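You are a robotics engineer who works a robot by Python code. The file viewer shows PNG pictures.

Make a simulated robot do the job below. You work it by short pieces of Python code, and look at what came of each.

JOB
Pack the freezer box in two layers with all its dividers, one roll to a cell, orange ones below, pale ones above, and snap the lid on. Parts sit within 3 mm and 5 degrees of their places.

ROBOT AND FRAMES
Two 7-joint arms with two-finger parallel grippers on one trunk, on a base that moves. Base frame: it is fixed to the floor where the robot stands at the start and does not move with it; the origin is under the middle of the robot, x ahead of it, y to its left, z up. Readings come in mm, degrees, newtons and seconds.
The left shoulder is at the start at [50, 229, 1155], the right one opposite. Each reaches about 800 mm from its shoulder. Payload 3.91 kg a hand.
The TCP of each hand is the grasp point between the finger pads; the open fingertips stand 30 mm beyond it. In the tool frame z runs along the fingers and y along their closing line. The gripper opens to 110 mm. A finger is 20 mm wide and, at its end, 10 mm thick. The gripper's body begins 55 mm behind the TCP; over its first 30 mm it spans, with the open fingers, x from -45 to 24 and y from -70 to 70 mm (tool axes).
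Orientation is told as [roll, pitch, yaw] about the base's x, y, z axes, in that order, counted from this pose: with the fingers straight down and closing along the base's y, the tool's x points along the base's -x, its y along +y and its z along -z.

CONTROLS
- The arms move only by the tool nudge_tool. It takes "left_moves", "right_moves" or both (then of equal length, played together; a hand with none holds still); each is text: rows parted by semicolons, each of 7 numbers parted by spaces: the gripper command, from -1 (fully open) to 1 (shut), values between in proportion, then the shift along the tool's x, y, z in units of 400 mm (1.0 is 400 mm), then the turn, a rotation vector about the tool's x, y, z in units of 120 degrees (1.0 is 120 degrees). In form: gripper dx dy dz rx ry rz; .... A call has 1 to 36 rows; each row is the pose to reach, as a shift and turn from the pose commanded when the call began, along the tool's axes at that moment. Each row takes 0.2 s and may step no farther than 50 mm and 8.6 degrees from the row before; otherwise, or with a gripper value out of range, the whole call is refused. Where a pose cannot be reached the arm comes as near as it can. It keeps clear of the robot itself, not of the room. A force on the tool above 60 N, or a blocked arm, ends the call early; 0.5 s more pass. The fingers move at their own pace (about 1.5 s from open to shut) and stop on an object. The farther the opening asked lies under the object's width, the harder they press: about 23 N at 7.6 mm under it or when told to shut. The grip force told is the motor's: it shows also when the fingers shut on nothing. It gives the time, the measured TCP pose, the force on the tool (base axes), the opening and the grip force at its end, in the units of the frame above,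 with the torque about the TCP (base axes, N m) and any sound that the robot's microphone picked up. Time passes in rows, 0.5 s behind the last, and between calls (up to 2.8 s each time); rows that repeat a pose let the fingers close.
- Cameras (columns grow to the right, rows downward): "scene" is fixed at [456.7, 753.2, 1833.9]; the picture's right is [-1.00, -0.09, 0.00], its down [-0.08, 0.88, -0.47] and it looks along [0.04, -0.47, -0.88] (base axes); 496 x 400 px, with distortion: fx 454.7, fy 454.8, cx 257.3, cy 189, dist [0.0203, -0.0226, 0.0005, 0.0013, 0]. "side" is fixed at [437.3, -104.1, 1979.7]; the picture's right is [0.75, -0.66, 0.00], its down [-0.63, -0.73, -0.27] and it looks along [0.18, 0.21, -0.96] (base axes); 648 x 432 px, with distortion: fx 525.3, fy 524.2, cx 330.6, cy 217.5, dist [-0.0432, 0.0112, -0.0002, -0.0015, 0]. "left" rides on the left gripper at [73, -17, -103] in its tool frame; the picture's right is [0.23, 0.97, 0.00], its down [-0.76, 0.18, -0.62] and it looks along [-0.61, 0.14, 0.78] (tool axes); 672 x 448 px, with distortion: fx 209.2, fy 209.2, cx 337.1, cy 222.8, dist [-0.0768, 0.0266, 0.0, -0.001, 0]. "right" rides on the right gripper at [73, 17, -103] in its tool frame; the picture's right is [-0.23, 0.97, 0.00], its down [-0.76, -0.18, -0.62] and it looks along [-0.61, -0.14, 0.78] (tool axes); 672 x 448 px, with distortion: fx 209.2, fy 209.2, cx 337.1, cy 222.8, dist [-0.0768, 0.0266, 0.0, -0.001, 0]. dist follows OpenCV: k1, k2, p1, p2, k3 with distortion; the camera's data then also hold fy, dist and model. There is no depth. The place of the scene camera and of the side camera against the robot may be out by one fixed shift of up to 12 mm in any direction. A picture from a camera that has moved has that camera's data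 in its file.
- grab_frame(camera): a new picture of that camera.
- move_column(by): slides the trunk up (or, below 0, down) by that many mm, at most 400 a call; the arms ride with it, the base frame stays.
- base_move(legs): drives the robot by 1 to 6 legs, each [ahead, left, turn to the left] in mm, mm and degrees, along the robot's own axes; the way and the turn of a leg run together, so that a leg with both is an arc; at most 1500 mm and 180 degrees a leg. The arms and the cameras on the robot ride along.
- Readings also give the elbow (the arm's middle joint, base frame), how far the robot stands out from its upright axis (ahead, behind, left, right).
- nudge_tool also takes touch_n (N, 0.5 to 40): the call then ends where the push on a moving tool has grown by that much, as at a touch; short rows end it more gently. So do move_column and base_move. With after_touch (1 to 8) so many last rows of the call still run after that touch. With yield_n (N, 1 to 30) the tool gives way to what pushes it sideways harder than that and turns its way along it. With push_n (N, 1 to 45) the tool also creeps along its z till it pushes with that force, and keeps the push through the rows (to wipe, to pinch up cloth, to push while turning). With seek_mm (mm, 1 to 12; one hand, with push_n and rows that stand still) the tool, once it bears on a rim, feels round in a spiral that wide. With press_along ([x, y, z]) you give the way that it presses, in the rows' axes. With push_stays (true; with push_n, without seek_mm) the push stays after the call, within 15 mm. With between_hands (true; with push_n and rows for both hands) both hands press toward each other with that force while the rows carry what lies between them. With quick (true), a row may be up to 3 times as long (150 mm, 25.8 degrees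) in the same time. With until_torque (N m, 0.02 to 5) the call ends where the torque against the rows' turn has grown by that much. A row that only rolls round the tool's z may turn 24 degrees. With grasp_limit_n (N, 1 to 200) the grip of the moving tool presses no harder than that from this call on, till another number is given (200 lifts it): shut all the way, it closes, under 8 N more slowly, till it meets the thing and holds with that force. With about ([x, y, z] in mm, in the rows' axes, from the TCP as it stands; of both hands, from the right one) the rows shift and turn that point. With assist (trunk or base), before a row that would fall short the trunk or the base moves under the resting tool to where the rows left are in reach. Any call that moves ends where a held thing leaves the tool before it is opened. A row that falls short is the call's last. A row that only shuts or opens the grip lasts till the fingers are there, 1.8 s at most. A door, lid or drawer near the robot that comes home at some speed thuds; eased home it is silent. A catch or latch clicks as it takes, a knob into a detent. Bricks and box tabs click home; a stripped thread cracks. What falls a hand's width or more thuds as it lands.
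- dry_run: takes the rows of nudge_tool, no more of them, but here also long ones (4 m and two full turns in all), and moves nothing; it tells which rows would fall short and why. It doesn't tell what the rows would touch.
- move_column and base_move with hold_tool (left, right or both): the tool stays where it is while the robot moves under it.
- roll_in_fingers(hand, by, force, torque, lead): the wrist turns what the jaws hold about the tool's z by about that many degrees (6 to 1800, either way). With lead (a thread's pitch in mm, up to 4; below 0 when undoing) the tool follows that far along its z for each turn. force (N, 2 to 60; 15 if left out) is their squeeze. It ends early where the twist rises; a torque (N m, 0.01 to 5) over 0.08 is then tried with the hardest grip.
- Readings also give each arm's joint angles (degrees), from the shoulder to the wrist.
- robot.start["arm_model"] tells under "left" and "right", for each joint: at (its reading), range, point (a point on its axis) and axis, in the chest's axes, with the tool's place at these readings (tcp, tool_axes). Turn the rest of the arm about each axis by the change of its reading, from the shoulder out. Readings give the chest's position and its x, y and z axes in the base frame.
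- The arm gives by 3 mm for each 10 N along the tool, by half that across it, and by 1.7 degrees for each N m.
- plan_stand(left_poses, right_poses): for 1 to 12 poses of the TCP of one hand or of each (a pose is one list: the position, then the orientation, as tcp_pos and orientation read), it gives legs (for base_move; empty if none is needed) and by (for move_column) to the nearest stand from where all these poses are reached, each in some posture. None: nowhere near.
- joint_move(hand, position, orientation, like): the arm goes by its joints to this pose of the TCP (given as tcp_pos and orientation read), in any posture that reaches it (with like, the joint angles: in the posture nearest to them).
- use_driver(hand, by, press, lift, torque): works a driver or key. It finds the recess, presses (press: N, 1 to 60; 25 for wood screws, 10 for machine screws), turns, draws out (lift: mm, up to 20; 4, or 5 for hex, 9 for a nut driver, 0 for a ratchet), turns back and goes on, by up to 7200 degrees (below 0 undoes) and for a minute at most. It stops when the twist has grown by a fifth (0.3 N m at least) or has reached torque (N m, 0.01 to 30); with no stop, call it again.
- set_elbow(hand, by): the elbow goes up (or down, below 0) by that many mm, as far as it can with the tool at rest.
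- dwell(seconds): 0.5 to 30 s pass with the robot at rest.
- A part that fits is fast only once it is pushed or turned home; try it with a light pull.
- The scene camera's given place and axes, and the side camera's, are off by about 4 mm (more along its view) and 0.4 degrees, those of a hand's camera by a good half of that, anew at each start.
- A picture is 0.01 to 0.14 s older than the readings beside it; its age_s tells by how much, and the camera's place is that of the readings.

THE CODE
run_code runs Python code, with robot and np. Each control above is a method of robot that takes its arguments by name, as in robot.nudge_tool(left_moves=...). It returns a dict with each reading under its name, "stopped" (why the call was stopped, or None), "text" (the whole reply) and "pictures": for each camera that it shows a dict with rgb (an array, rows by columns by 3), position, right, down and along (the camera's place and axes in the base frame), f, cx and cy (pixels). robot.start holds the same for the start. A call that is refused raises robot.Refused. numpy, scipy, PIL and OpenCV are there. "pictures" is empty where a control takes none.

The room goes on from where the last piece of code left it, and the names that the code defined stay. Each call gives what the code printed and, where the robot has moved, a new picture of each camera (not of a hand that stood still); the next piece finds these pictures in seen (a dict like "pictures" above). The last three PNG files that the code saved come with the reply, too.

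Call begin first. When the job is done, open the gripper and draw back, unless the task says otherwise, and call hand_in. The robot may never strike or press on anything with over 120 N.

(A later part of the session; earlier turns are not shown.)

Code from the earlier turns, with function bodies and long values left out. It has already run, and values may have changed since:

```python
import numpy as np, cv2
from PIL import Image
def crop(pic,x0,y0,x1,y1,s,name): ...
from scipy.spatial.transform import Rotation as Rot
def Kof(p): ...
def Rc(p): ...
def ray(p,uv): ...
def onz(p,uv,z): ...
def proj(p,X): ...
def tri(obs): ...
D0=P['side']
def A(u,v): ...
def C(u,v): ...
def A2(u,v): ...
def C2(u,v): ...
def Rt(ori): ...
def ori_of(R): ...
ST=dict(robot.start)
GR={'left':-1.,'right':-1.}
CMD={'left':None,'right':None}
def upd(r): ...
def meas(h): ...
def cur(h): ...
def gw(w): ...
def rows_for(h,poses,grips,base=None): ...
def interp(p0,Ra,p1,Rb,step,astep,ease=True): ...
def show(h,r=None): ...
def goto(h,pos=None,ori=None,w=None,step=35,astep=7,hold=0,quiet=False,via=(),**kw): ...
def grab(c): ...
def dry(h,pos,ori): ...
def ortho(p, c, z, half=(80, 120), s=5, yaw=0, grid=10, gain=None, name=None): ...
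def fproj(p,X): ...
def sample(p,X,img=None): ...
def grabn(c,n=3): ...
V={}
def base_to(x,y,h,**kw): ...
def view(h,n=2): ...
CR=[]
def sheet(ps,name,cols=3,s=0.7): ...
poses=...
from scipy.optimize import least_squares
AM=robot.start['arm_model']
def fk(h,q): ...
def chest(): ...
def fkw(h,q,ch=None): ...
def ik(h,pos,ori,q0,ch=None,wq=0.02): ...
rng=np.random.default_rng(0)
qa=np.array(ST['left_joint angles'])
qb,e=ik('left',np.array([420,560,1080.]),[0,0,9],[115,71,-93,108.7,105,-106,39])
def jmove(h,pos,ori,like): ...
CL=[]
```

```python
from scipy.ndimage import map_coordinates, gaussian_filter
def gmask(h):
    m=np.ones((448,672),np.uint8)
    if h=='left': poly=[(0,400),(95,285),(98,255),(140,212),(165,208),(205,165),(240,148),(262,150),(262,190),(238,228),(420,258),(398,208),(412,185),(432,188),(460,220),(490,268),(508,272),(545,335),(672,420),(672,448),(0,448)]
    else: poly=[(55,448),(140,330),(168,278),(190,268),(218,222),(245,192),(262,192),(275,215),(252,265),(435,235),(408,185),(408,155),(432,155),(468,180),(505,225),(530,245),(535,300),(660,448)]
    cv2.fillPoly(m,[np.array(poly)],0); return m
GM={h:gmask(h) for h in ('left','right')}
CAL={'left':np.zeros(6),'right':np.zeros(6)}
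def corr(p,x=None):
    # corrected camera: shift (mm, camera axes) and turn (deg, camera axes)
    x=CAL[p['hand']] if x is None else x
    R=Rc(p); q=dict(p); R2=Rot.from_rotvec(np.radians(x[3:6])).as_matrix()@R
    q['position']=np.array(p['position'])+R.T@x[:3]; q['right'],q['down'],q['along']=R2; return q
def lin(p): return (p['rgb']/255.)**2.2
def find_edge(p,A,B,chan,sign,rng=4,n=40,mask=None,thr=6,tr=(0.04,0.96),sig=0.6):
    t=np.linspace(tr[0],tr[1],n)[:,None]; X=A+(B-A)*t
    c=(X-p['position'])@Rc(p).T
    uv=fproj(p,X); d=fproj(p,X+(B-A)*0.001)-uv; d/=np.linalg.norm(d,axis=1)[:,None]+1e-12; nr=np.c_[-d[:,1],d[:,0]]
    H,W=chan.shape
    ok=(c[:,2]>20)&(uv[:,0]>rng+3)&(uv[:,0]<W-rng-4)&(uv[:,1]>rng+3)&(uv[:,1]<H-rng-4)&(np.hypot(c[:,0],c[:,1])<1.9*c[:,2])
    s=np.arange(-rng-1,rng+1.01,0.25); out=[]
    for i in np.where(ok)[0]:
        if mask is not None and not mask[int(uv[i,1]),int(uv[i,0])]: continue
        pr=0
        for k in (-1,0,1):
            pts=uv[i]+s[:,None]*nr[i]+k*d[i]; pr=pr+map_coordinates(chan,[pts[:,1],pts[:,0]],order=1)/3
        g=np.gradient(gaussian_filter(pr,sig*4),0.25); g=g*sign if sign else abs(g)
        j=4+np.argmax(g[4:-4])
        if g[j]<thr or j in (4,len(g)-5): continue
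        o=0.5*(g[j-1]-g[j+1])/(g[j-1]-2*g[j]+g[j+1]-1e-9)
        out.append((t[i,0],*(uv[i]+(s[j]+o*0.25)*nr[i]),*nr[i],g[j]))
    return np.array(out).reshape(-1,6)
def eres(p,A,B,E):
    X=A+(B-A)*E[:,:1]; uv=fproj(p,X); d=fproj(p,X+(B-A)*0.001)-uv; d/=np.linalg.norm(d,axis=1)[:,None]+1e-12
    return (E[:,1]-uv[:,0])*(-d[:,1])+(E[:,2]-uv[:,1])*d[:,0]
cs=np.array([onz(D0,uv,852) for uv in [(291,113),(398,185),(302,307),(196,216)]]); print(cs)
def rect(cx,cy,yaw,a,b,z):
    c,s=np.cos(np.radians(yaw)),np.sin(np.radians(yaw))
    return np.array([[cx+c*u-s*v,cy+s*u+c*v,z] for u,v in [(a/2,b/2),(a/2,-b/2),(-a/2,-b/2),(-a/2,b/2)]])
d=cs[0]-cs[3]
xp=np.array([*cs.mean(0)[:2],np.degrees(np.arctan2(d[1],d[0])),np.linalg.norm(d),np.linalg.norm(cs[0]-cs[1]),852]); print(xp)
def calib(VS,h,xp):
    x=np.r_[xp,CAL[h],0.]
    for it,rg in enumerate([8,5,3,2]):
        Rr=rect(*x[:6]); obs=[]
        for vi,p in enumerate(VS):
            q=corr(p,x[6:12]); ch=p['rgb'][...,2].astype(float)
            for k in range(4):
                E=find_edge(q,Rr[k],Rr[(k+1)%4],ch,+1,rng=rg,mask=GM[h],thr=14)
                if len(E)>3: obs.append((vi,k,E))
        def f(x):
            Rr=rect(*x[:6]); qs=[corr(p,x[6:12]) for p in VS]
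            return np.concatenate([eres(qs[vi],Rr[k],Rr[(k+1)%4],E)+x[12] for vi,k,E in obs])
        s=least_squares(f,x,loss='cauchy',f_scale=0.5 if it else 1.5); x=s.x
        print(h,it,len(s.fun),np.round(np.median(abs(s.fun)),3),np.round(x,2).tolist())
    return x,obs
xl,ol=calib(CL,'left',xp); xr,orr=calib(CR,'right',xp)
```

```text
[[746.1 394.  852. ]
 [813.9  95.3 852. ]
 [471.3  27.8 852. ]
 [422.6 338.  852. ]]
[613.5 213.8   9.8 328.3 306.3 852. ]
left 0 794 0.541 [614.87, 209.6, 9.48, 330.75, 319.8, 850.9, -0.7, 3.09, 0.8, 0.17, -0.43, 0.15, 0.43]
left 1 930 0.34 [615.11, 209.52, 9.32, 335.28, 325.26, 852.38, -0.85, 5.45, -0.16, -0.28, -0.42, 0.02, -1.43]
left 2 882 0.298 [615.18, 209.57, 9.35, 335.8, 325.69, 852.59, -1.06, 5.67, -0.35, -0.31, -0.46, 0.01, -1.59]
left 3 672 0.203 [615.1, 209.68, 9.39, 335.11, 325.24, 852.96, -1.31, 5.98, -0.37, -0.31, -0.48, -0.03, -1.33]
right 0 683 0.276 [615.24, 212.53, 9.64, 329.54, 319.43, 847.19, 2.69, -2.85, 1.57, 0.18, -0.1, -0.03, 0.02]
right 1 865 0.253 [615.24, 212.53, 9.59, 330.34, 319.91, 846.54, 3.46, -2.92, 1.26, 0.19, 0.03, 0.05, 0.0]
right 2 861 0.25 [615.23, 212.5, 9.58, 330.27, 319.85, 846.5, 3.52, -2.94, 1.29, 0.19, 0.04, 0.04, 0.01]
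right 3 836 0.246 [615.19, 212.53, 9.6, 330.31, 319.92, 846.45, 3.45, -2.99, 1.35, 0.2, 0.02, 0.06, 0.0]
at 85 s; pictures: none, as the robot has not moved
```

```python
def calib(VS,h,x,fixed=(),rgs=(6,4,3,3)):
    x=np.array(x,float); free=[i for i in range(13) if i not in fixed]
    for it,rg in enumerate(rgs):
        Rr=rect(*x[:6]); obs=[]
        for vi,p in enumerate(VS):
            q=corr(p,x[6:12]); ch=p['rgb'][...,2].astype(float)
            for k in range(4):
                E=find_edge(q,Rr[k],Rr[(k+1)%4],ch,+1,rng=rg,mask=GM[h],thr=14)
                if len(E)>3: obs.append((vi,k,E))
        def f(y):
            xx=x.copy(); xx[free]=y
            Rr=rect(*xx[:6]); qs=[corr(p,xx[6:12]) for p in VS]
            return np.concatenate([eres(qs[vi],Rr[k],Rr[(k+1)%4],E)+xx[12] for vi,k,E in obs])
        s=least_squares(f,x[free],loss='cauchy',f_scale=0.7); x[free]=s.x
        print(h,it,len(s.fun),np.round(np.median(abs(s.fun)),3),np.round(x,2).tolist())
    Rr=rect(*x[:6])
    for vi,p in enumerate(VS):
        print(vi,p['tcp'],p['ori'],[(k,len(E),round(float(np.median(eres(corr(p,x[6:12]),Rr[k],Rr[(k+1)%4],E))),2)) for v,k,E in obs if v==vi])
    return x,obs
x0=np.r_[xr[:6],np.zeros(7)]
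xl,ol=calib(CL,'left',x0,fixed=(3,4))
_=calib(CR,'right',xr,rgs=(3,))
for p in CL[:5]+CR[:3]:
    R=Rt(p['ori']); print(p['hand'],R.T@(p['position']-p['tcp']),np.round(R.T@p['along'],4).tolist())
ortho(corr(CL[1],xl[6:12]),xl[:2],xl[5],half=(200,200),s=2.5,yaw=xl[2],grid=20,name='a.png');
```

```text
left 0 718 0.352 [614.61, 209.35, 8.55, 330.31, 319.92, 850.56, 0.64, 4.52, 2.8, -0.3, 0.09, -0.56, -0.11]
left 1 906 0.434 [615.06, 209.34, 9.13, 330.31, 319.92, 851.29, -0.35, 4.64, 2.13, -0.13, -0.28, -0.03, 0.13]
left 2 926 0.461 [615.09, 209.3, 9.22, 330.31, 319.92, 850.81, -0.65, 4.16, 2.15, -0.05, -0.35, 0.02, 0.3]
left 3 929 0.458 [615.09, 209.3, 9.22, 330.31, 319.92, 850.8, -0.66, 4.15, 2.15, -0.05, -0.35, 0.02, 0.3]
0 [ 519.6  329.8 1055. ] [0.3 0.1 9. ] [(1, 25, 0.49), (2, 21, -1.84), (3, 39, -0.32)]
1 [ 561.3  201.3 1036.2] [0.3 0.1 8.9] [(1, 16, -0.21), (2, 22, 1.02), (3, 30, -0.44)]
2 [560.9 182.2 955.5] [0.2 0.1 8.9] [(1, 13, -0.59), (2, 19, -0.19), (3, 19, -0.17)]
3 [561.2 181.3 955.3] [ 0.4  0.  54.3] [(0, 5, -0.53), (1, 21, -0.56), (2, 26, -0.68), (3, 4, -0.24)]
4 [560.8 182.5 955.4] [ 0.1 -0.3 99.2] [(0, 23, 1.18), (2, 12, -0.44)]
5 [ 568.6  200.9 1024.9] [ 0.1 -0.3 99.1] [(0, 26, -0.2), (2, 26, 0.23), (3, 28, 0.27)]
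6 [559.5 281.3 975.3] [ 0.  -0.2 60.2] [(0, 13, -1.29), (2, 14, 0.22), (3, 33, -1.17)]
7 [559.8 280.4 975.6] [  0.2   0.1 -35.6] [(1, 7, -0.96), (2, 20, -0.13), (3, 28, 0.39)]
8 [559.6 280.5 975.5] [  0.2   0.2 -80.6] [(0, 19, -0.78), (2, 11, 0.24), (3, 40, -1.38)]
9 [ 560.9  219.2 1025.6] [  0.2   0.4 -80.5] [(0, 28, 0.48), (1, 30, -0.28), (2, 17, -0.75), (3, 15, 0.16)]
10 [559.7 299.9 976.6] [ 0.1 20.2  9.1] [(1, 20, -0.18), (2, 27, -0.93), (3, 25, -0.97)]
11 [618.7 260.5 976.2] [  0.4 -20.1   9.3] [(0, 28, -0.5), (1, 14, -0.23), (3, 30, -1.44)]
12 [559.1 261.1 975.4] [20.2  0.   9.1] [(1, 11, -0.48), (3, 36, -0.1)]
13 [559.6 261.3 975.7] [-19.6  -0.1   8.9] [(1, 14, 0.11), (2, 9, 1.65), (3, 19, -0.51)]
14 [599.2 330.7 966.1] [ 0.3 -0.2  9.1] [(1, 12, -0.55), (3, 34, 0.65)]
right 0 861 0.262 [615.22, 212.52, 9.57, 330.2, 319.91, 846.62, 3.45, -2.95, 1.2, 0.21, 0.04, 0.02, 0.01]
0 [ 559.8   96.7 1041.8] [ 0.  -0.1  9. ] [(1, 36, 0.15), (2, 18, -0.58), (3, 36, -0.02)]
1 [560.4 117.7 960.5] [ 0.  -0.1  9. ] [(1, 22, 0.11), (2, 12, -0.22), (3, 27, -0.83)]
2 [559.4 118.1 961.1] [ 0.  -0.1 54. ] [(1, 24, 0.94), (2, 26, -0.19), (3, 6, 0.61)]
3 [559.2  57.2 960.4] [ 0.1  0.2 60. ] [(1, 23, -0.24), (2, 27, 0.19)]
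4 [557.9 118.9 960.5] [ -0.3   0.2 -36. ] [(0, 20, -0.42), (1, 19, -0.3), (2, 11, 0.11)]
5 [558.4 118.7 960.9] [ -0.2   0.  -81.1] [(0, 8, -0.13), (1, 26, 0.53), (2, 17, 0.15)]
6 [ 560.3   99.3 1019.3] [ -0.3   0.  -80.9] [(0, 8, 0.33), (1, 31, -0.46), (2, 17, 0.02)]
7 [538.2  97.8 979.9] [  -0.1    0.  -120. ] [(1, 26, 0.11), (2, 25, 0.17)]
8 [560.3 119.  980.4] [-0.3 20.3  8.7] [(1, 18, -0.08), (2, 28, 0.06), (3, 40, 0.26)]
9 [618.5 118.  980. ] [ -0.1 -19.8   9.1] [(0, 19, -0.35), (1, 26, -0.21), (3, 18, -0.36)]
10 [558.9 117.9 980. ] [19.9  0.2  9.1] [(1, 14, 0.13), (2, 22, 2.01), (3, 23, 0.49)]
11 [559.1 117.9 980.1] [-20.4   0.1   9. ] [(0, 5, -0.3), (1, 26, -1.37), (2, 7, -0.65), (3, 16, -0.13)]
12 [617.5  -1.6 970.8] [0.2 0.  9.2] [(0, 15, 0.85), (1, 31, -0.11), (3, 9, 0.3)]
13 [630.  -99.2 970.6] [0.1 0.  9.1] [(0, 19, 0.48), (1, 20, -0.19)]
14 [ 620.  -182.5  970.3] [0.1 0.  9.1] [(0, 11, 0.5), (1, 29, 0.19)]
left [  74.7  -16.9 -102.9] [-0.6072, 0.1402, 0.7822]
left [  73.9  -17.7 -101.9] [-0.6086, 0.1412, 0.7809]
left [  73.1  -18.3 -102.2] [-0.6086, 0.1421, 0.7806]
left [  74.4  -17.  -102.8] [-0.6076, 0.1396, 0.7818]
left [  75.3  -16.  -102.5] [-0.6067, 0.1444, 0.7817]
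right [  71.7   19.4 -101.8] [-0.6044, -0.1417, 0.784]
right [  72.3   19.6 -103.4] [-0.6065, -0.1414, 0.7825]
right [  70.5   18.5 -101.6] [-0.6067, -0.1415, 0.7822]
at 85 s; pictures: a.png
```

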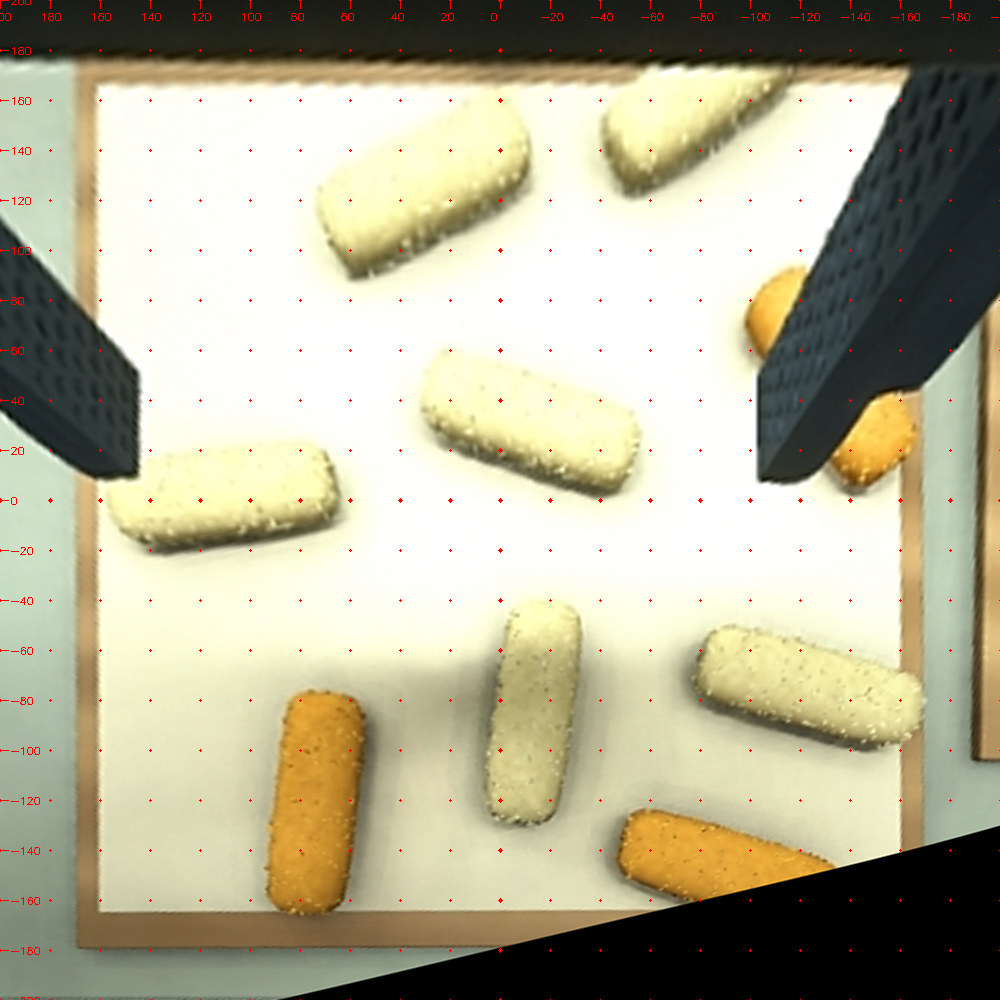

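```python
goto('left',[600,230,1000],[0,0,9],hold=2)
def grip(h,w,**kw):
    GR[h]=gw(w); p,R=cur(h)
    r=upd(robot.nudge_tool(**{h+'_moves':'; '.join(['%.5f 0 0 0 0 0 0'%GR[h]]*kw.pop('n',3))},**kw))
    if r['stopped']: CMD[h]=None
    show(h,r); return r
FL=[]
for w in (110,70,30,4):
    grip('left',w); FL.append(view('left',3))
def cropn(p,x0,y0,x1,y1,s,gam=1):
    im=cv2.resize(p['rgb'][y0:y1,x0:x1],None,fx=s,fy=s,interpolation=cv2.INTER_CUBIC)
    if gam!=1: im=(255*(im/255.)**gam).astype(np.uint8)
    return im
Image.fromarray(np.vstack([cropn(p,190,130,490,270,4,0.6) for p in FL[:2]])).save('a.png')
Image.fromarray(np.vstack([cropn(p,190,130,490,270,4,0.6) for p in FL[2:]])).save('b.png')
```

```text
left t 86.5 pos [599.2, 228.8, 995.4] ori [0.3, -0.1, 9.2] F [-1.3, -0.2, -0.5] T [-0.01, 0.01, -0.01] w 110.2 gf 0.0 stop None 
left t 87.2 pos [599.2, 228.9, 995.3] ori [0.3, -0.2, 9.1] F [-0.2, 0.1, 0.3] T [0.02, 0.0, -0.01] w 110.2 gf 0.0 stop None 
left t 88.6 pos [599.2, 228.9, 995.3] ori [0.3, -0.2, 9.1] F [-0.1, 0.5, 1.0] T [-0.01, 0.02, 0.02] w 70.2 gf 0.1 stop None 
left t 90.0 pos [599.2, 228.9, 995.3] ori [0.3, -0.2, 9.1] F [1.0, 0.1, 0.9] T [-0.03, 0.02, 0.01] w 30.3 gf 0.2 stop None 
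left t 91.2 pos [599.2, 228.9, 995.3] ori [0.3, -0.2, 9.1] F [0.7, -0.5, -0.2] T [-0.03, 0.01, 0.0] w 4.0 gf 0.3 stop None
at 91 s; pictures: scene, left, side, a.png, b.png
```

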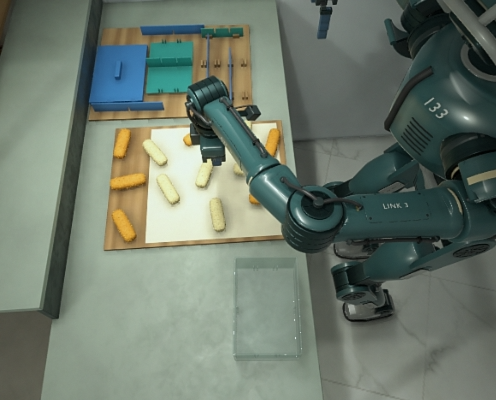

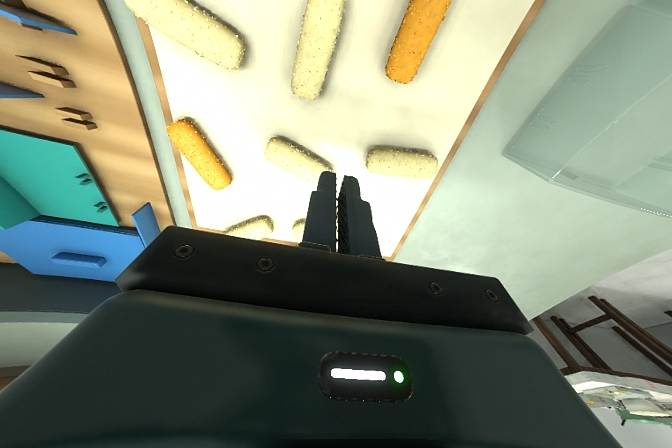

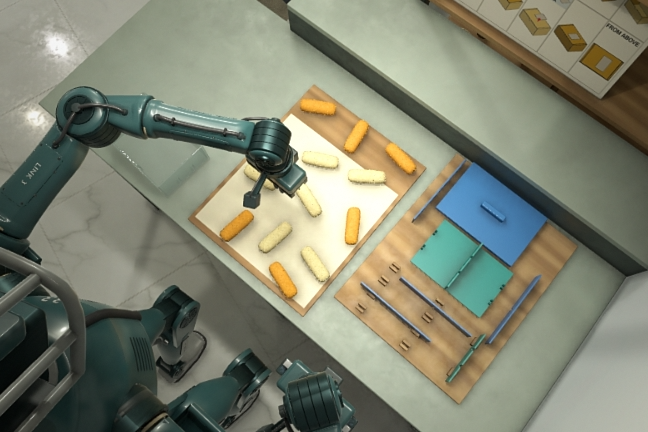

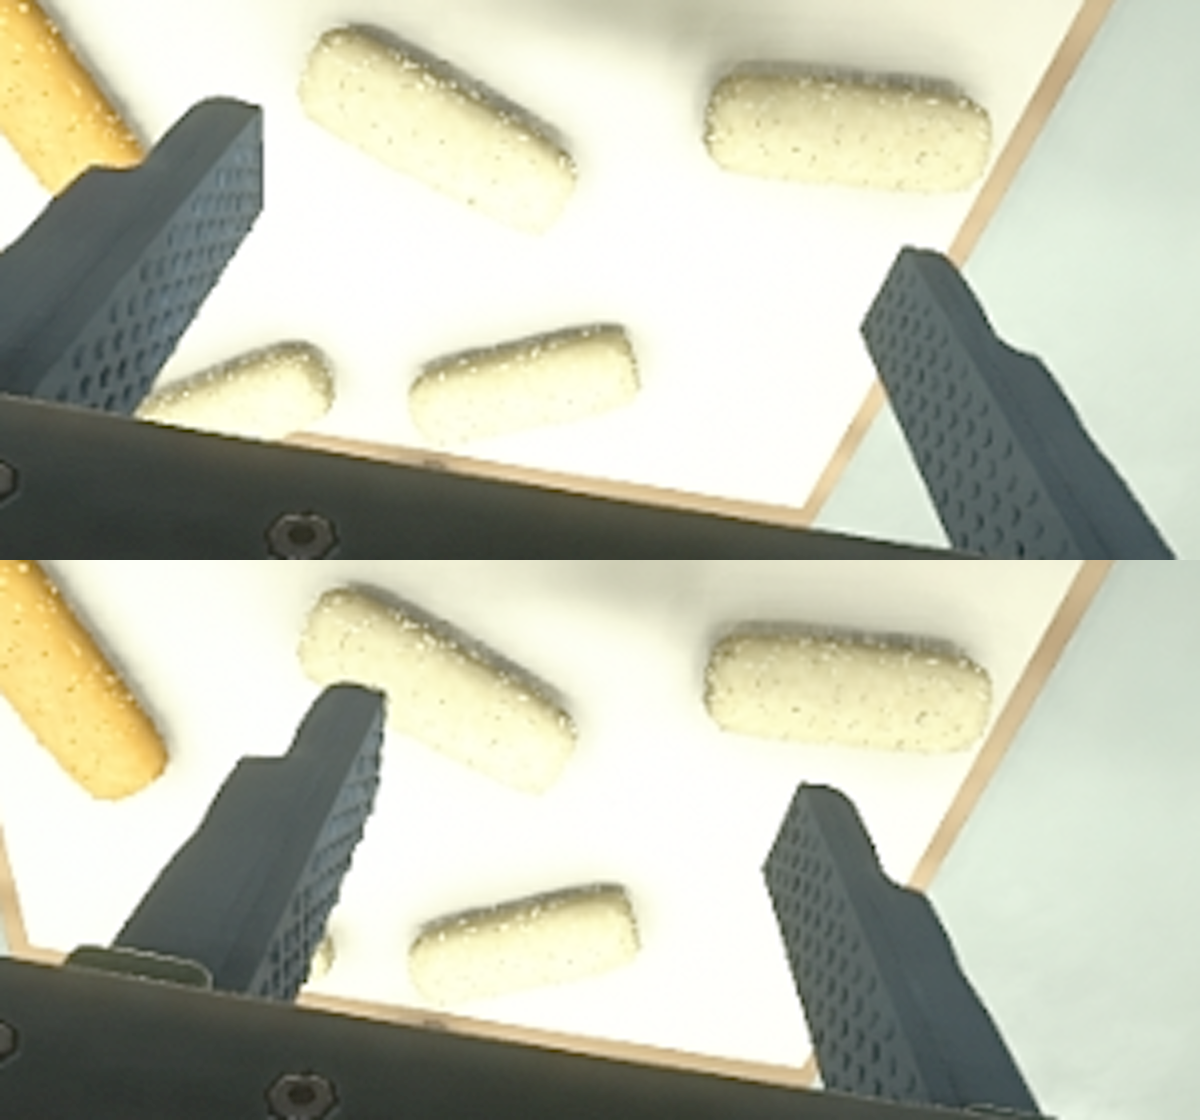

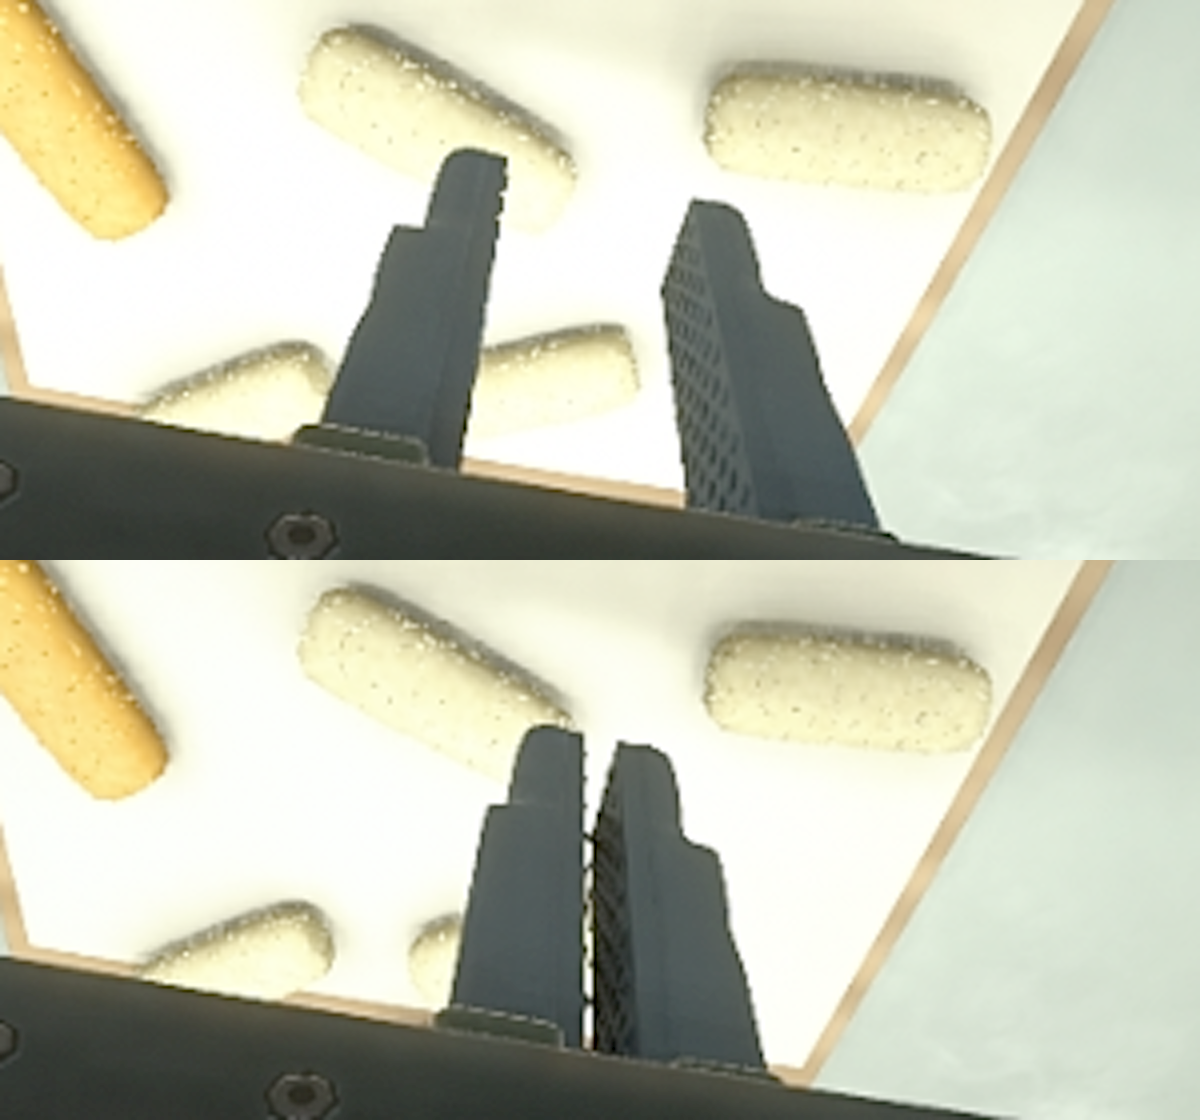

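```python
def F4(u,v): return (190+(u+.5)/4-.5,130+(v+.5)/4-.5)
fo=[(110.2,-1,10,(261,106)),(110.2,-1,-10,(263,207)),(110.2,1,10,(905,248)),(110.2,1,-10,(861,328)),(70.2,-1,10,(385,132)),(70.2,1,10,(802,223)),(70.2,1,-10,(764,308)),
(30.3,-1,10,(506,158)),(30.3,1,10,(694,199)),(30.3,1,-10,(662,289)),(4,-1,10,(581,174)),(4,1,10,(617,181)),(4,1,-10,(594,275))]
def toolcam(VS):
    ps=np.array([Rt(p['ori']).T@(p['position']-p['tcp']) for p in VS]); Rs=Rot.from_matrix([Rc(p)@Rt(p['ori']) for p in VS])
    q=dict(VS[0]); q['position']=ps.mean(0); q['right'],q['down'],q['along']=Rs.mean().as_matrix(); print('nominal',ps.mean(0),ps.std(0),np.round(Rs.mean().as_matrix(),4).tolist()); return q
TC0={'left':toolcam(CL),'right':toolcam(CR)}
def fres(x,fo,h,ex=(0,0,30)):
    q=corr(TC0[h],x); return np.concatenate([fproj(q,np.array([xx+np.sign(xx)*ex[1],s*(w/2+ex[0]),ex[2]]))-F4(*uv) for w,s,xx,uv in fo])
print(fres(np.zeros(6),fo,'left')); print(fres(xl[6:12],fo,'left'))
s=least_squares(lambda y:fres(np.r_[y[:3],xl[9:12]],fo,'left',(y[3],y[4],30)),np.zeros(5)); print(np.round(s.x,2).tolist(),s.fun, corr(TC0['left'],np.r_[s.x[:3],xl[9:12]])['position'])
s=least_squares(lambda y:fres(y[:6],fo,'left',(y[6],y[7],30)),np.zeros(8)); print(np.round(s.x,2).tolist(),s.fun, corr(TC0['left'],s.x)['position'])
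q=corr(TC0['left'],s.x)
def onx(p,uv,x):
    o,d=ray(p,uv); return o+d*(x-o[0])/d[0]
for uv in [(581,174),(545,166),(522,185),(508,243),(488,245),(478,320),(450,445),(437,455),(678,220),(683,280),(720,292),(730,365),(767,505)]:
    print(uv,onx(q,F4(*uv),10))
```

```text
nominal [  73.3  -17.5 -103. ] [1.  1.  0.6] [[0.2273, 0.9738, -0.0003], [-0.7615, 0.1775, -0.6234], [-0.607, 0.1419, 0.7819]]
nominal [  72.6   18.3 -103. ] [1.6 1.  0.9] [[-0.2272, 0.9738, 0.0006], [-0.762, -0.1774, -0.6228], [-0.6064, -0.142, 0.7823]]
[ 5.5  4.6  4.7  5.2 -2.7  1.7 -2.7  2.9  4.4  4.2 -2.1  2.3 -2.1  3.2  3.3  3.7 -1.4  2.5 -1.2  3.   3.2  3.7 -0.2  3.1 -1.   3.2]
[ 4.  -2.6  3.1 -1.  -2.2 -4.1 -2.4 -2.3  3.5 -2.8 -1.8 -3.7 -2.  -2.2  2.7 -3.  -1.4 -3.8 -1.4 -2.6  2.9 -2.8 -0.4 -3.3 -1.4 -2.5]
[-0.28, 1.85, 4.83, 1.17, -0.67] [ 0.   0.2 -0.5  0.3 -0.2 -0.4 -0.   0.1  0.   0.1 -0.1 -0.   0.   0.1 -0.1 -0.1 -0.2 -0.1  0.2 -0.3  0.4  0.1  0.6  0.3 -0.1 -0.3] [  68.9  -16.8 -100.4]
[2.46, -1.62, 4.07, 1.33, 0.61, 0.47, 1.18, -0.54] [ 0.1  0.1 -0.1  0.1  0.1 -0.2 -0.   0.3 -0.1 -0.  -0.1  0.1 -0.1  0.2 -0.3 -0.1 -0.2 -0.1  0.1 -0.3  0.3  0.   0.4  0.3 -0.2 -0.3] [ 72.7 -14.8 -98.8]
(581, 174) [10.  -3.5 28.9]
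(545, 166) [10.  -9.6 28.9]
(522, 185) [ 10.  -12.8  20.7]
(508, 243) [ 10.  -13.4   2.9]
(488, 245) [ 10.  -16.1   1.3]
(478, 320) [ 10.  -15.5 -16. ]
(450, 445) [ 10.  -15.8 -37.8]
(437, 455) [ 10.  -16.9 -39.5]
(678, 220) [10.  12.8 20.3]
(683, 280) [10.  12.2  2.6]
(720, 292) [10.  17.8  1.5]
(730, 365) [ 10.   17.2 -15.3]
(767, 505) [ 10.   18.6 -38.7]
at 91 s; pictures: none, as the robot has not moved
```

```python
goto('left',[400,600,1100],[0,0,9],w=110,via=[([580,300,1080],None)])
goto('right',[600,170,1000],[0,0,-36],hold=2,via=[([520,80,1080],[0,0,-20])])
FR=[]
for w in (110,70,30,4):
    grip('right',w); FR.append(view('right',3))
Image.fromarray(np.vstack([cropn(p,190,130,490,270,4,0.6) for p in FR[:2]])).save('a.png')
Image.fromarray(np.vstack([cropn(p,190,130,490,270,4,0.6) for p in FR[2:]])).save('b.png')
```

```text
left t 95.4 pos [399.2, 600.8, 1098.9] ori [0.1, -0.2, 8.9] F [0.4, -0.1, 1.1] T [0.03, -0.02, 0.02] w 110.2 gf 0.0 stop None 
right t 99.2 pos [598.1, 169.9, 1001.0] ori [-0.1, -0.3, -35.8] F [-1.3, -0.3, -0.4] T [-0.01, 0.0, 0.02] w 109.9 gf 0.0 stop None 
right t 99.9 pos [598.1, 170.1, 1000.9] ori [-0.1, -0.3, -35.8] F [0.0, 0.4, -0.8] T [-0.02, -0.02, 0.0] w 109.9 gf 0.0 stop None 
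right t 101.3 pos [598.1, 170.1, 1000.9] ori [-0.1, -0.3, -35.8] F [0.6, -0.3, -0.4] T [0.01, 0.04, 0.02] w 70.1 gf 0.1 stop None 
right t 102.7 pos [598.1, 170.1, 1000.9] ori [-0.1, -0.3, -35.8] F [0.6, 0.2, 0.3] T [0.02, 0.02, 0.05] w 29.8 gf 0.0 stop None 
right t 103.9 pos [598.1, 170.1, 1000.9] ori [-0.1, -0.3, -35.8] F [0.2, 0.2, 0.7] T [-0.04, 0.0, 0.01] w 3.9 gf 0.0 stop None
at 104 s; pictures: scene, right, left, side, a.png, b.png
```

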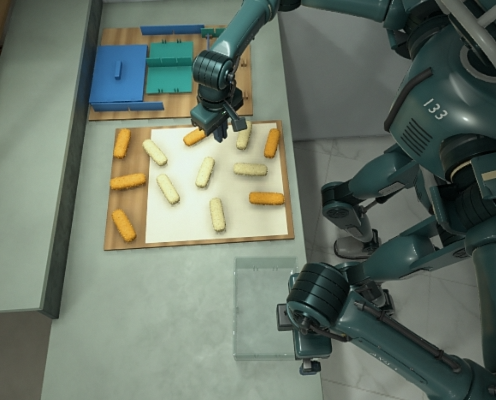

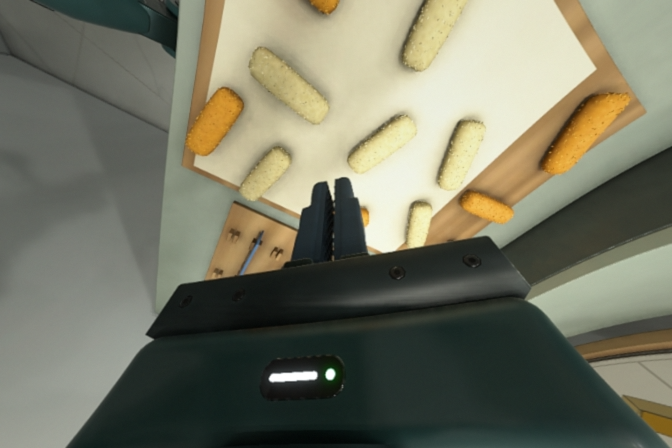

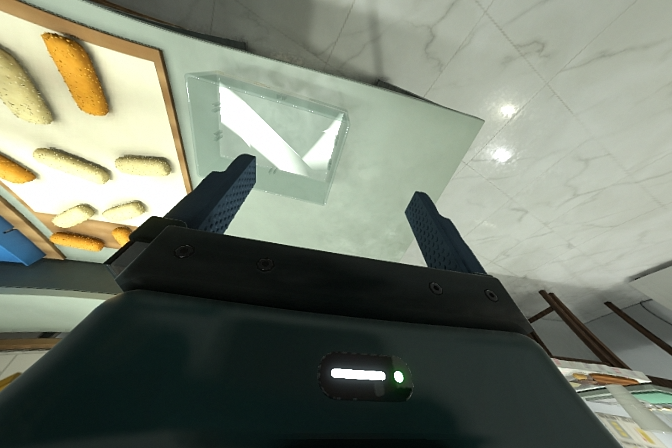

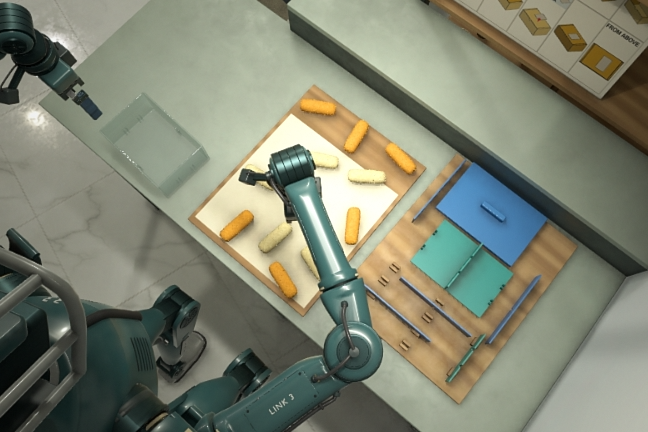

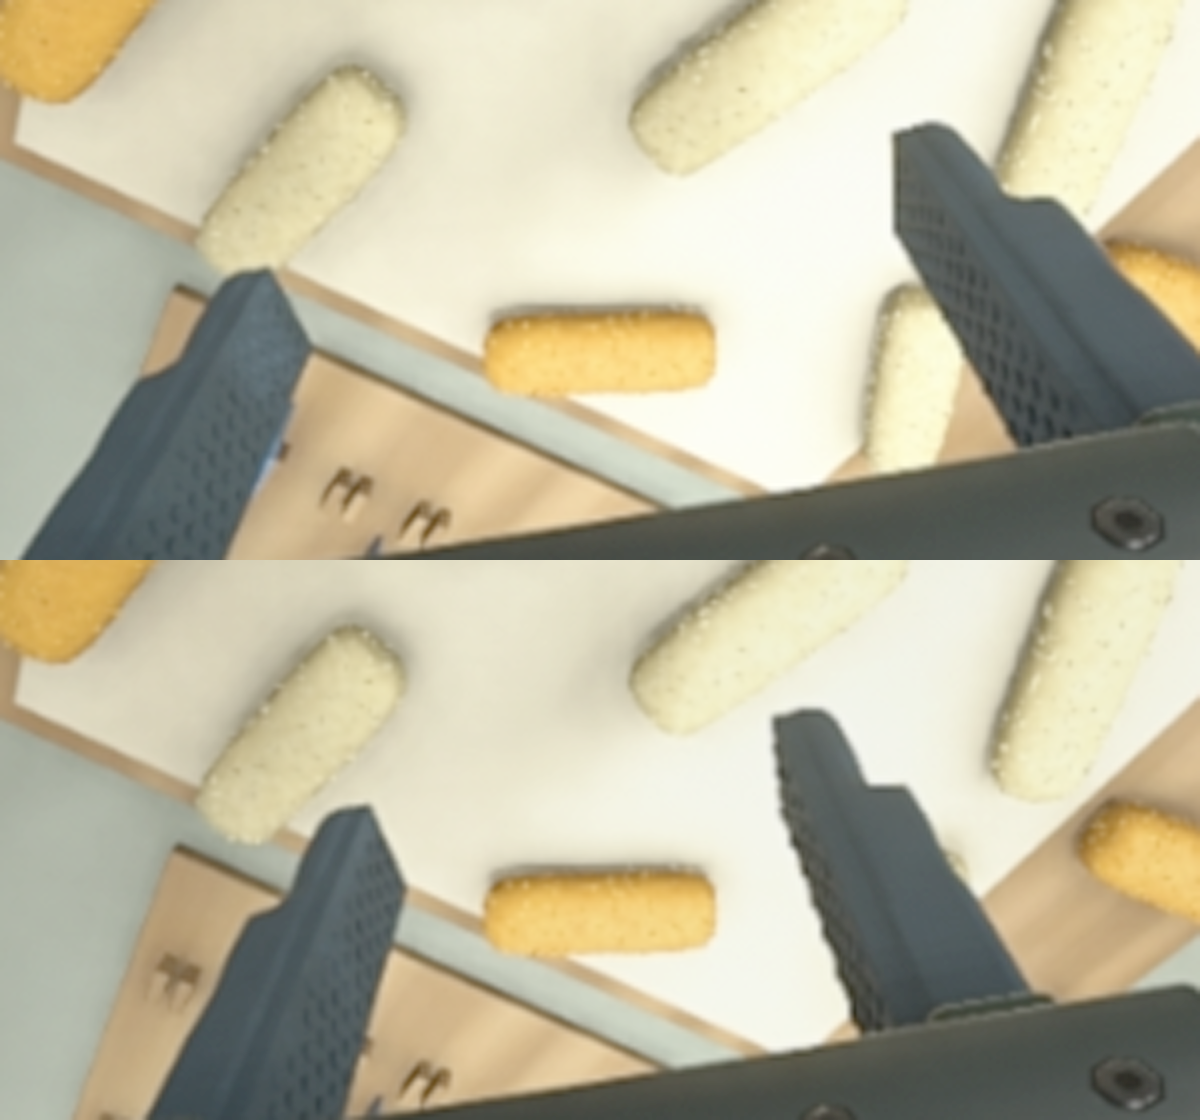

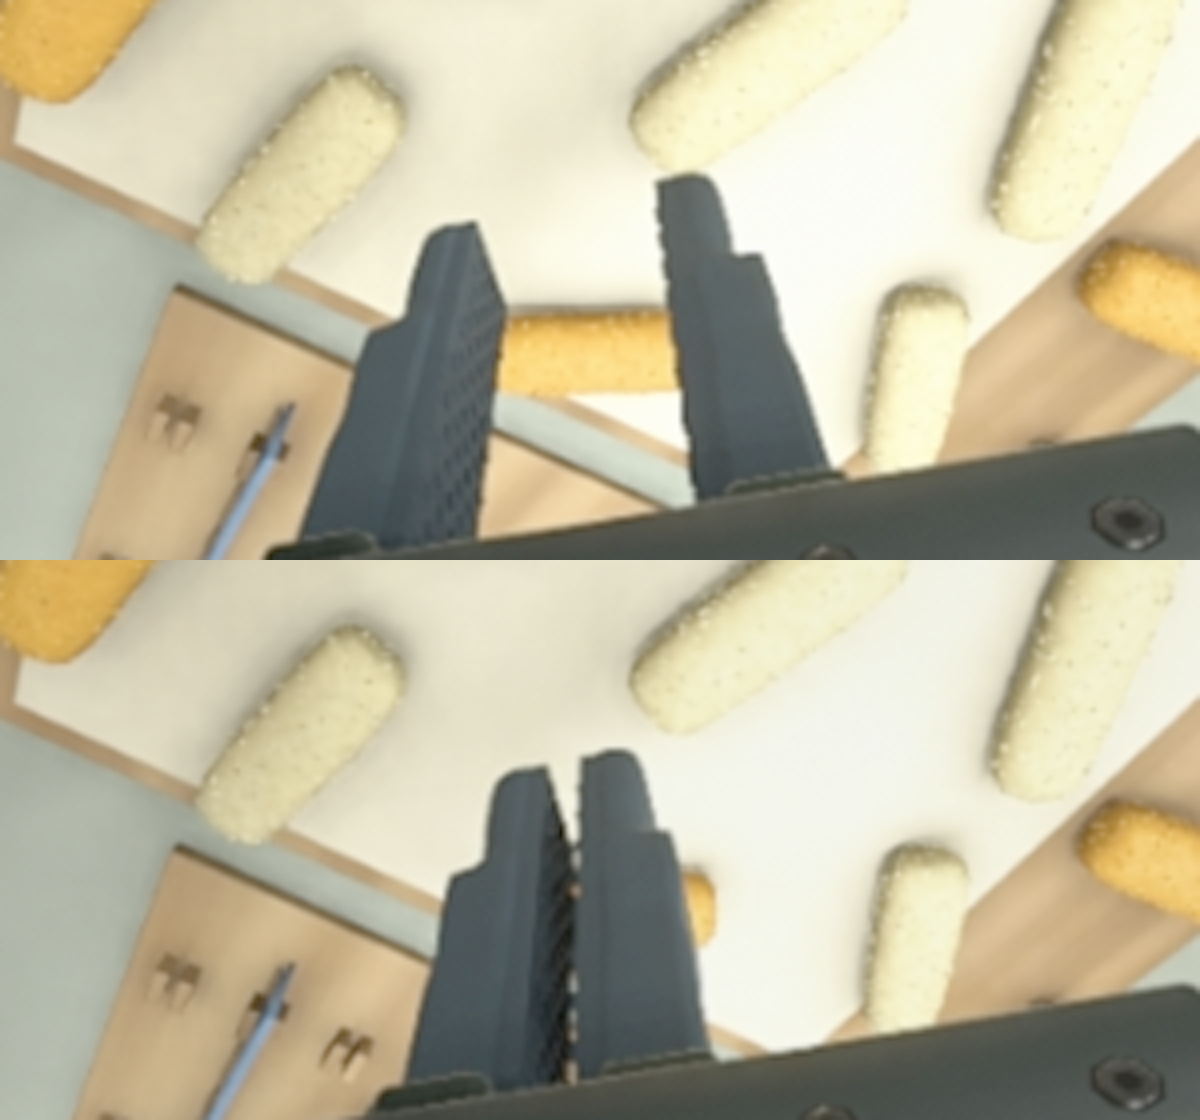

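```python
fo_r=[(109.9,-1,10,(269,268)),(109.9,-1,-10,(312,346)),(109.9,1,10,(894,133)),(109.9,1,-10,(894,232)),(70.1,-1,10,(369,245)),(70.1,-1,-10,(407,326)),(70.1,1,10,(773,157)),
(29.8,-1,10,(475,222)),(29.8,-1,-10,(505,306)),(29.8,1,10,(656,183)),(3.9,-1,10,(547,205)),(3.9,1,10,(581,199))]
FO={'left':fo,'right':fo_r}
TC0['left']['position']=np.array([73.3,-17.3,-103.]); TC0['right']['position']=np.array([73.,17.6,-103.])
def fusedT(p):
    # tool pose fused from the tcp reading and the camera's own reading
    t=TC0[p['hand']]; R1=Rt(p['ori']); R2=Rc(p).T@Rc(t)
    R=Rot.from_matrix([R1,R2]).mean().as_matrix()
    return 0.5*(p['tcp']+p['position']-R2@t['position']),R
def camat(p,pos,R,x=None):
    t=corr(TC0[p['hand']],CAL[p['hand']] if x is None else x); q=dict(p)
    q['position']=pos+R@t['position']; q['right'],q['down'],q['along']=Rc(t)@R.T; q['T']=(pos,R); return q
def cam(p,x=None): return camat(p,*fusedT(p),x)
def calib2(VS,h,x):
    n=len(VS); x=np.r_[x[:13],1.1,-0.6,np.zeros(6*n)]; Ts=[fusedT(p) for p in VS]
    def cams(x): return [camat(p,T[0]+x[15+6*i:18+6*i],Rot.from_rotvec(np.radians(x[18+6*i:21+6*i])).as_matrix()@T[1],x[6:12]) for i,(p,T) in enumerate(zip(VS,Ts))]
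    for it,rg in enumerate((5,3,2.5)):
        Rr=rect(*x[:6]); obs=[]
        for vi,q in enumerate(cams(x)):
            ch=q['rgb'][...,2].astype(float)
            for k in range(4):
                E=find_edge(q,Rr[k],Rr[(k+1)%4],ch,+1,rng=rg,mask=GM[h],thr=14)
                if len(E)>5: obs.append((vi,k,E))
        def f(x):
            Rr=rect(*x[:6]); qs=cams(x)
            e=np.concatenate([eres(qs[vi],Rr[k],Rr[(k+1)%4],E)+x[12] for vi,k,E in obs])
            e=np.sign(e)*np.sqrt(np.log1p((e/0.4)**2))*0.6
            return np.r_[e,fres(x[6:12],FO[h],h,(x[13],x[14],30))/0.4,(x[15:].reshape(-1,6)/[.6,.6,.6,.12,.12,.12]).ravel(),(x[13]-1.1)/0.4,(x[14]+0.6)/0.4]
        s=least_squares(f,x,max_nfev=25); x=s.x
        print(h,it,np.round(x[:15],2).tolist(),np.round(x[15:].reshape(-1,6).std(0),2).tolist())
    print(np.round(np.sqrt(np.diag(np.linalg.inv(s.jac.T@s.jac)))[:15],2).tolist())
    print(fres(x[6:12],FO[h],h,(x[13],x[14],30)),corr(TC0[h],x[6:12])['position'])
    return x
XL=calib2(CL+[FL[0]],'left',xl); XR=calib2(CR+[FR[0]],'right',xr)
```

```text
left 0 [614.81, 209.62, 9.45, 328.62, 318.83, 848.5, -0.28, 1.46, 4.7, 0.08, -0.3, 0.13, 0.31, 1.17, -0.67] [0.37, 0.25, 0.33, 0.03, 0.04, 0.03]
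left 1 [614.82, 209.57, 9.45, 328.73, 318.97, 848.41, -0.26, 1.49, 4.71, 0.08, -0.29, 0.14, 0.3, 1.17, -0.67] [0.37, 0.26, 0.33, 0.03, 0.04, 0.03]
left 2 [614.82, 209.57, 9.45, 328.73, 318.97, 848.41, -0.26, 1.49, 4.71, 0.07, -0.29, 0.14, 0.3, 1.17, -0.67] [0.37, 0.26, 0.33, 0.03, 0.04, 0.04]
[0.33, 0.29, 0.11, 1.48, 1.38, 0.65, 0.24, 0.32, 0.45, 0.12, 0.09, 0.08, 0.38, 0.12, 0.09]
[ 0.1  0.  -0.5  0.1 -0.2 -0.3 -0.1  0.2  0.  -0.  -0.2  0.  -0.   0.1 -0.1 -0.1 -0.2 -0.1  0.2 -0.3  0.4  0.   0.6  0.3 -0.2 -0.3] [  69.2  -16.6 -100.2]
right 0 [615.08, 211.24, 9.46, 329.36, 319.89, 847.77, 1.6, -2.23, 0.79, 0.22, -0.08, -0.2, 0.33, 1.16, -0.67] [0.33, 0.27, 0.36, 0.05, 0.04, 0.04]
right 1 [615.08, 211.24, 9.47, 329.37, 319.9, 847.77, 1.61, -2.22, 0.78, 0.22, -0.08, -0.19, 0.33, 1.16, -0.67] [0.33, 0.27, 0.35, 0.05, 0.04, 0.04]
right 2 [615.08, 211.25, 9.47, 329.38, 319.9, 847.76, 1.6, -2.22, 0.79, 0.22, -0.08, -0.19, 0.33, 1.16, -0.67] [0.33, 0.27, 0.35, 0.05, 0.04, 0.04]
[0.35, 0.39, 0.11, 0.9, 0.89, 0.49, 0.28, 0.23, 0.44, 0.08, 0.1, 0.08, 0.26, 0.12, 0.1]
[-0.2 -0.2 -0.2  0.  -0.4  0.1 -0.  -0.4 -0.1 -0.1 -0.3  0.2  0.   0.2  0.1 -0.2  0.2  0.2 -0.2 -0.1 -0.1  0.2  0.1 -0.2] [  73.9   19.4 -101. ]
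at 104 s; pictures: none, as the robot has not moved
```

```python
CAL['left']=XL[6:12]; CAL['right']=XR[6:12]
ims=[]
for p,c,y in [(CL[2],(524.8,180.6),6),(CL[2],(479.9,257.1),5),(CL[4],(636.7,200.3),81),(CL[8],(591.4,310.2),100)]:
    q=cam(p); print(q['position']); ims.append(ortho(q,c,860,half=(55,28),s=7,yaw=y,grid=5))
Image.fromarray(np.hstack(ims)).save('a.png')
goto('right',[610,-100,1000],[0,0,-82],w=110,via=[([600,50,1020],[0,0,-60])],hold=2)
V['d1']=view('right',3)
goto('right',[600,-220,960],[0,0,-82],hold=2)
V['d2']=view('right',3)
crop(V['d2'],120,40,520,270,3,'b.png')
crop(CR[14],230,60,560,260,4,'c.png')
print(ST['right_elbow'])
```

```text
[ 495.4  154.3 1055.4]
[ 495.4  154.3 1055.4]
[ 588.   115.2 1055. ]
[ 532.   345.8 1076.2]
right t 107.0 pos [607.6, -101.6, 1002.4] ori [-0.3, -0.2, -81.9] F [-0.4, -0.3, 0.4] T [-0.01, -0.02, -0.01] w 109.8 gf 0.1 stop None 
right t 108.7 pos [600.2, -221.7, 960.1] ori [-0.2, -0.2, -81.8] F [-0.5, -1.1, 0.3] T [0.0, -0.02, -0.02] w 109.8 gf 0.0 stop None 
[325.8, -339.8, 1151.6]
at 109 s; pictures: scene, right, side, a.png, b.png, c.png
```

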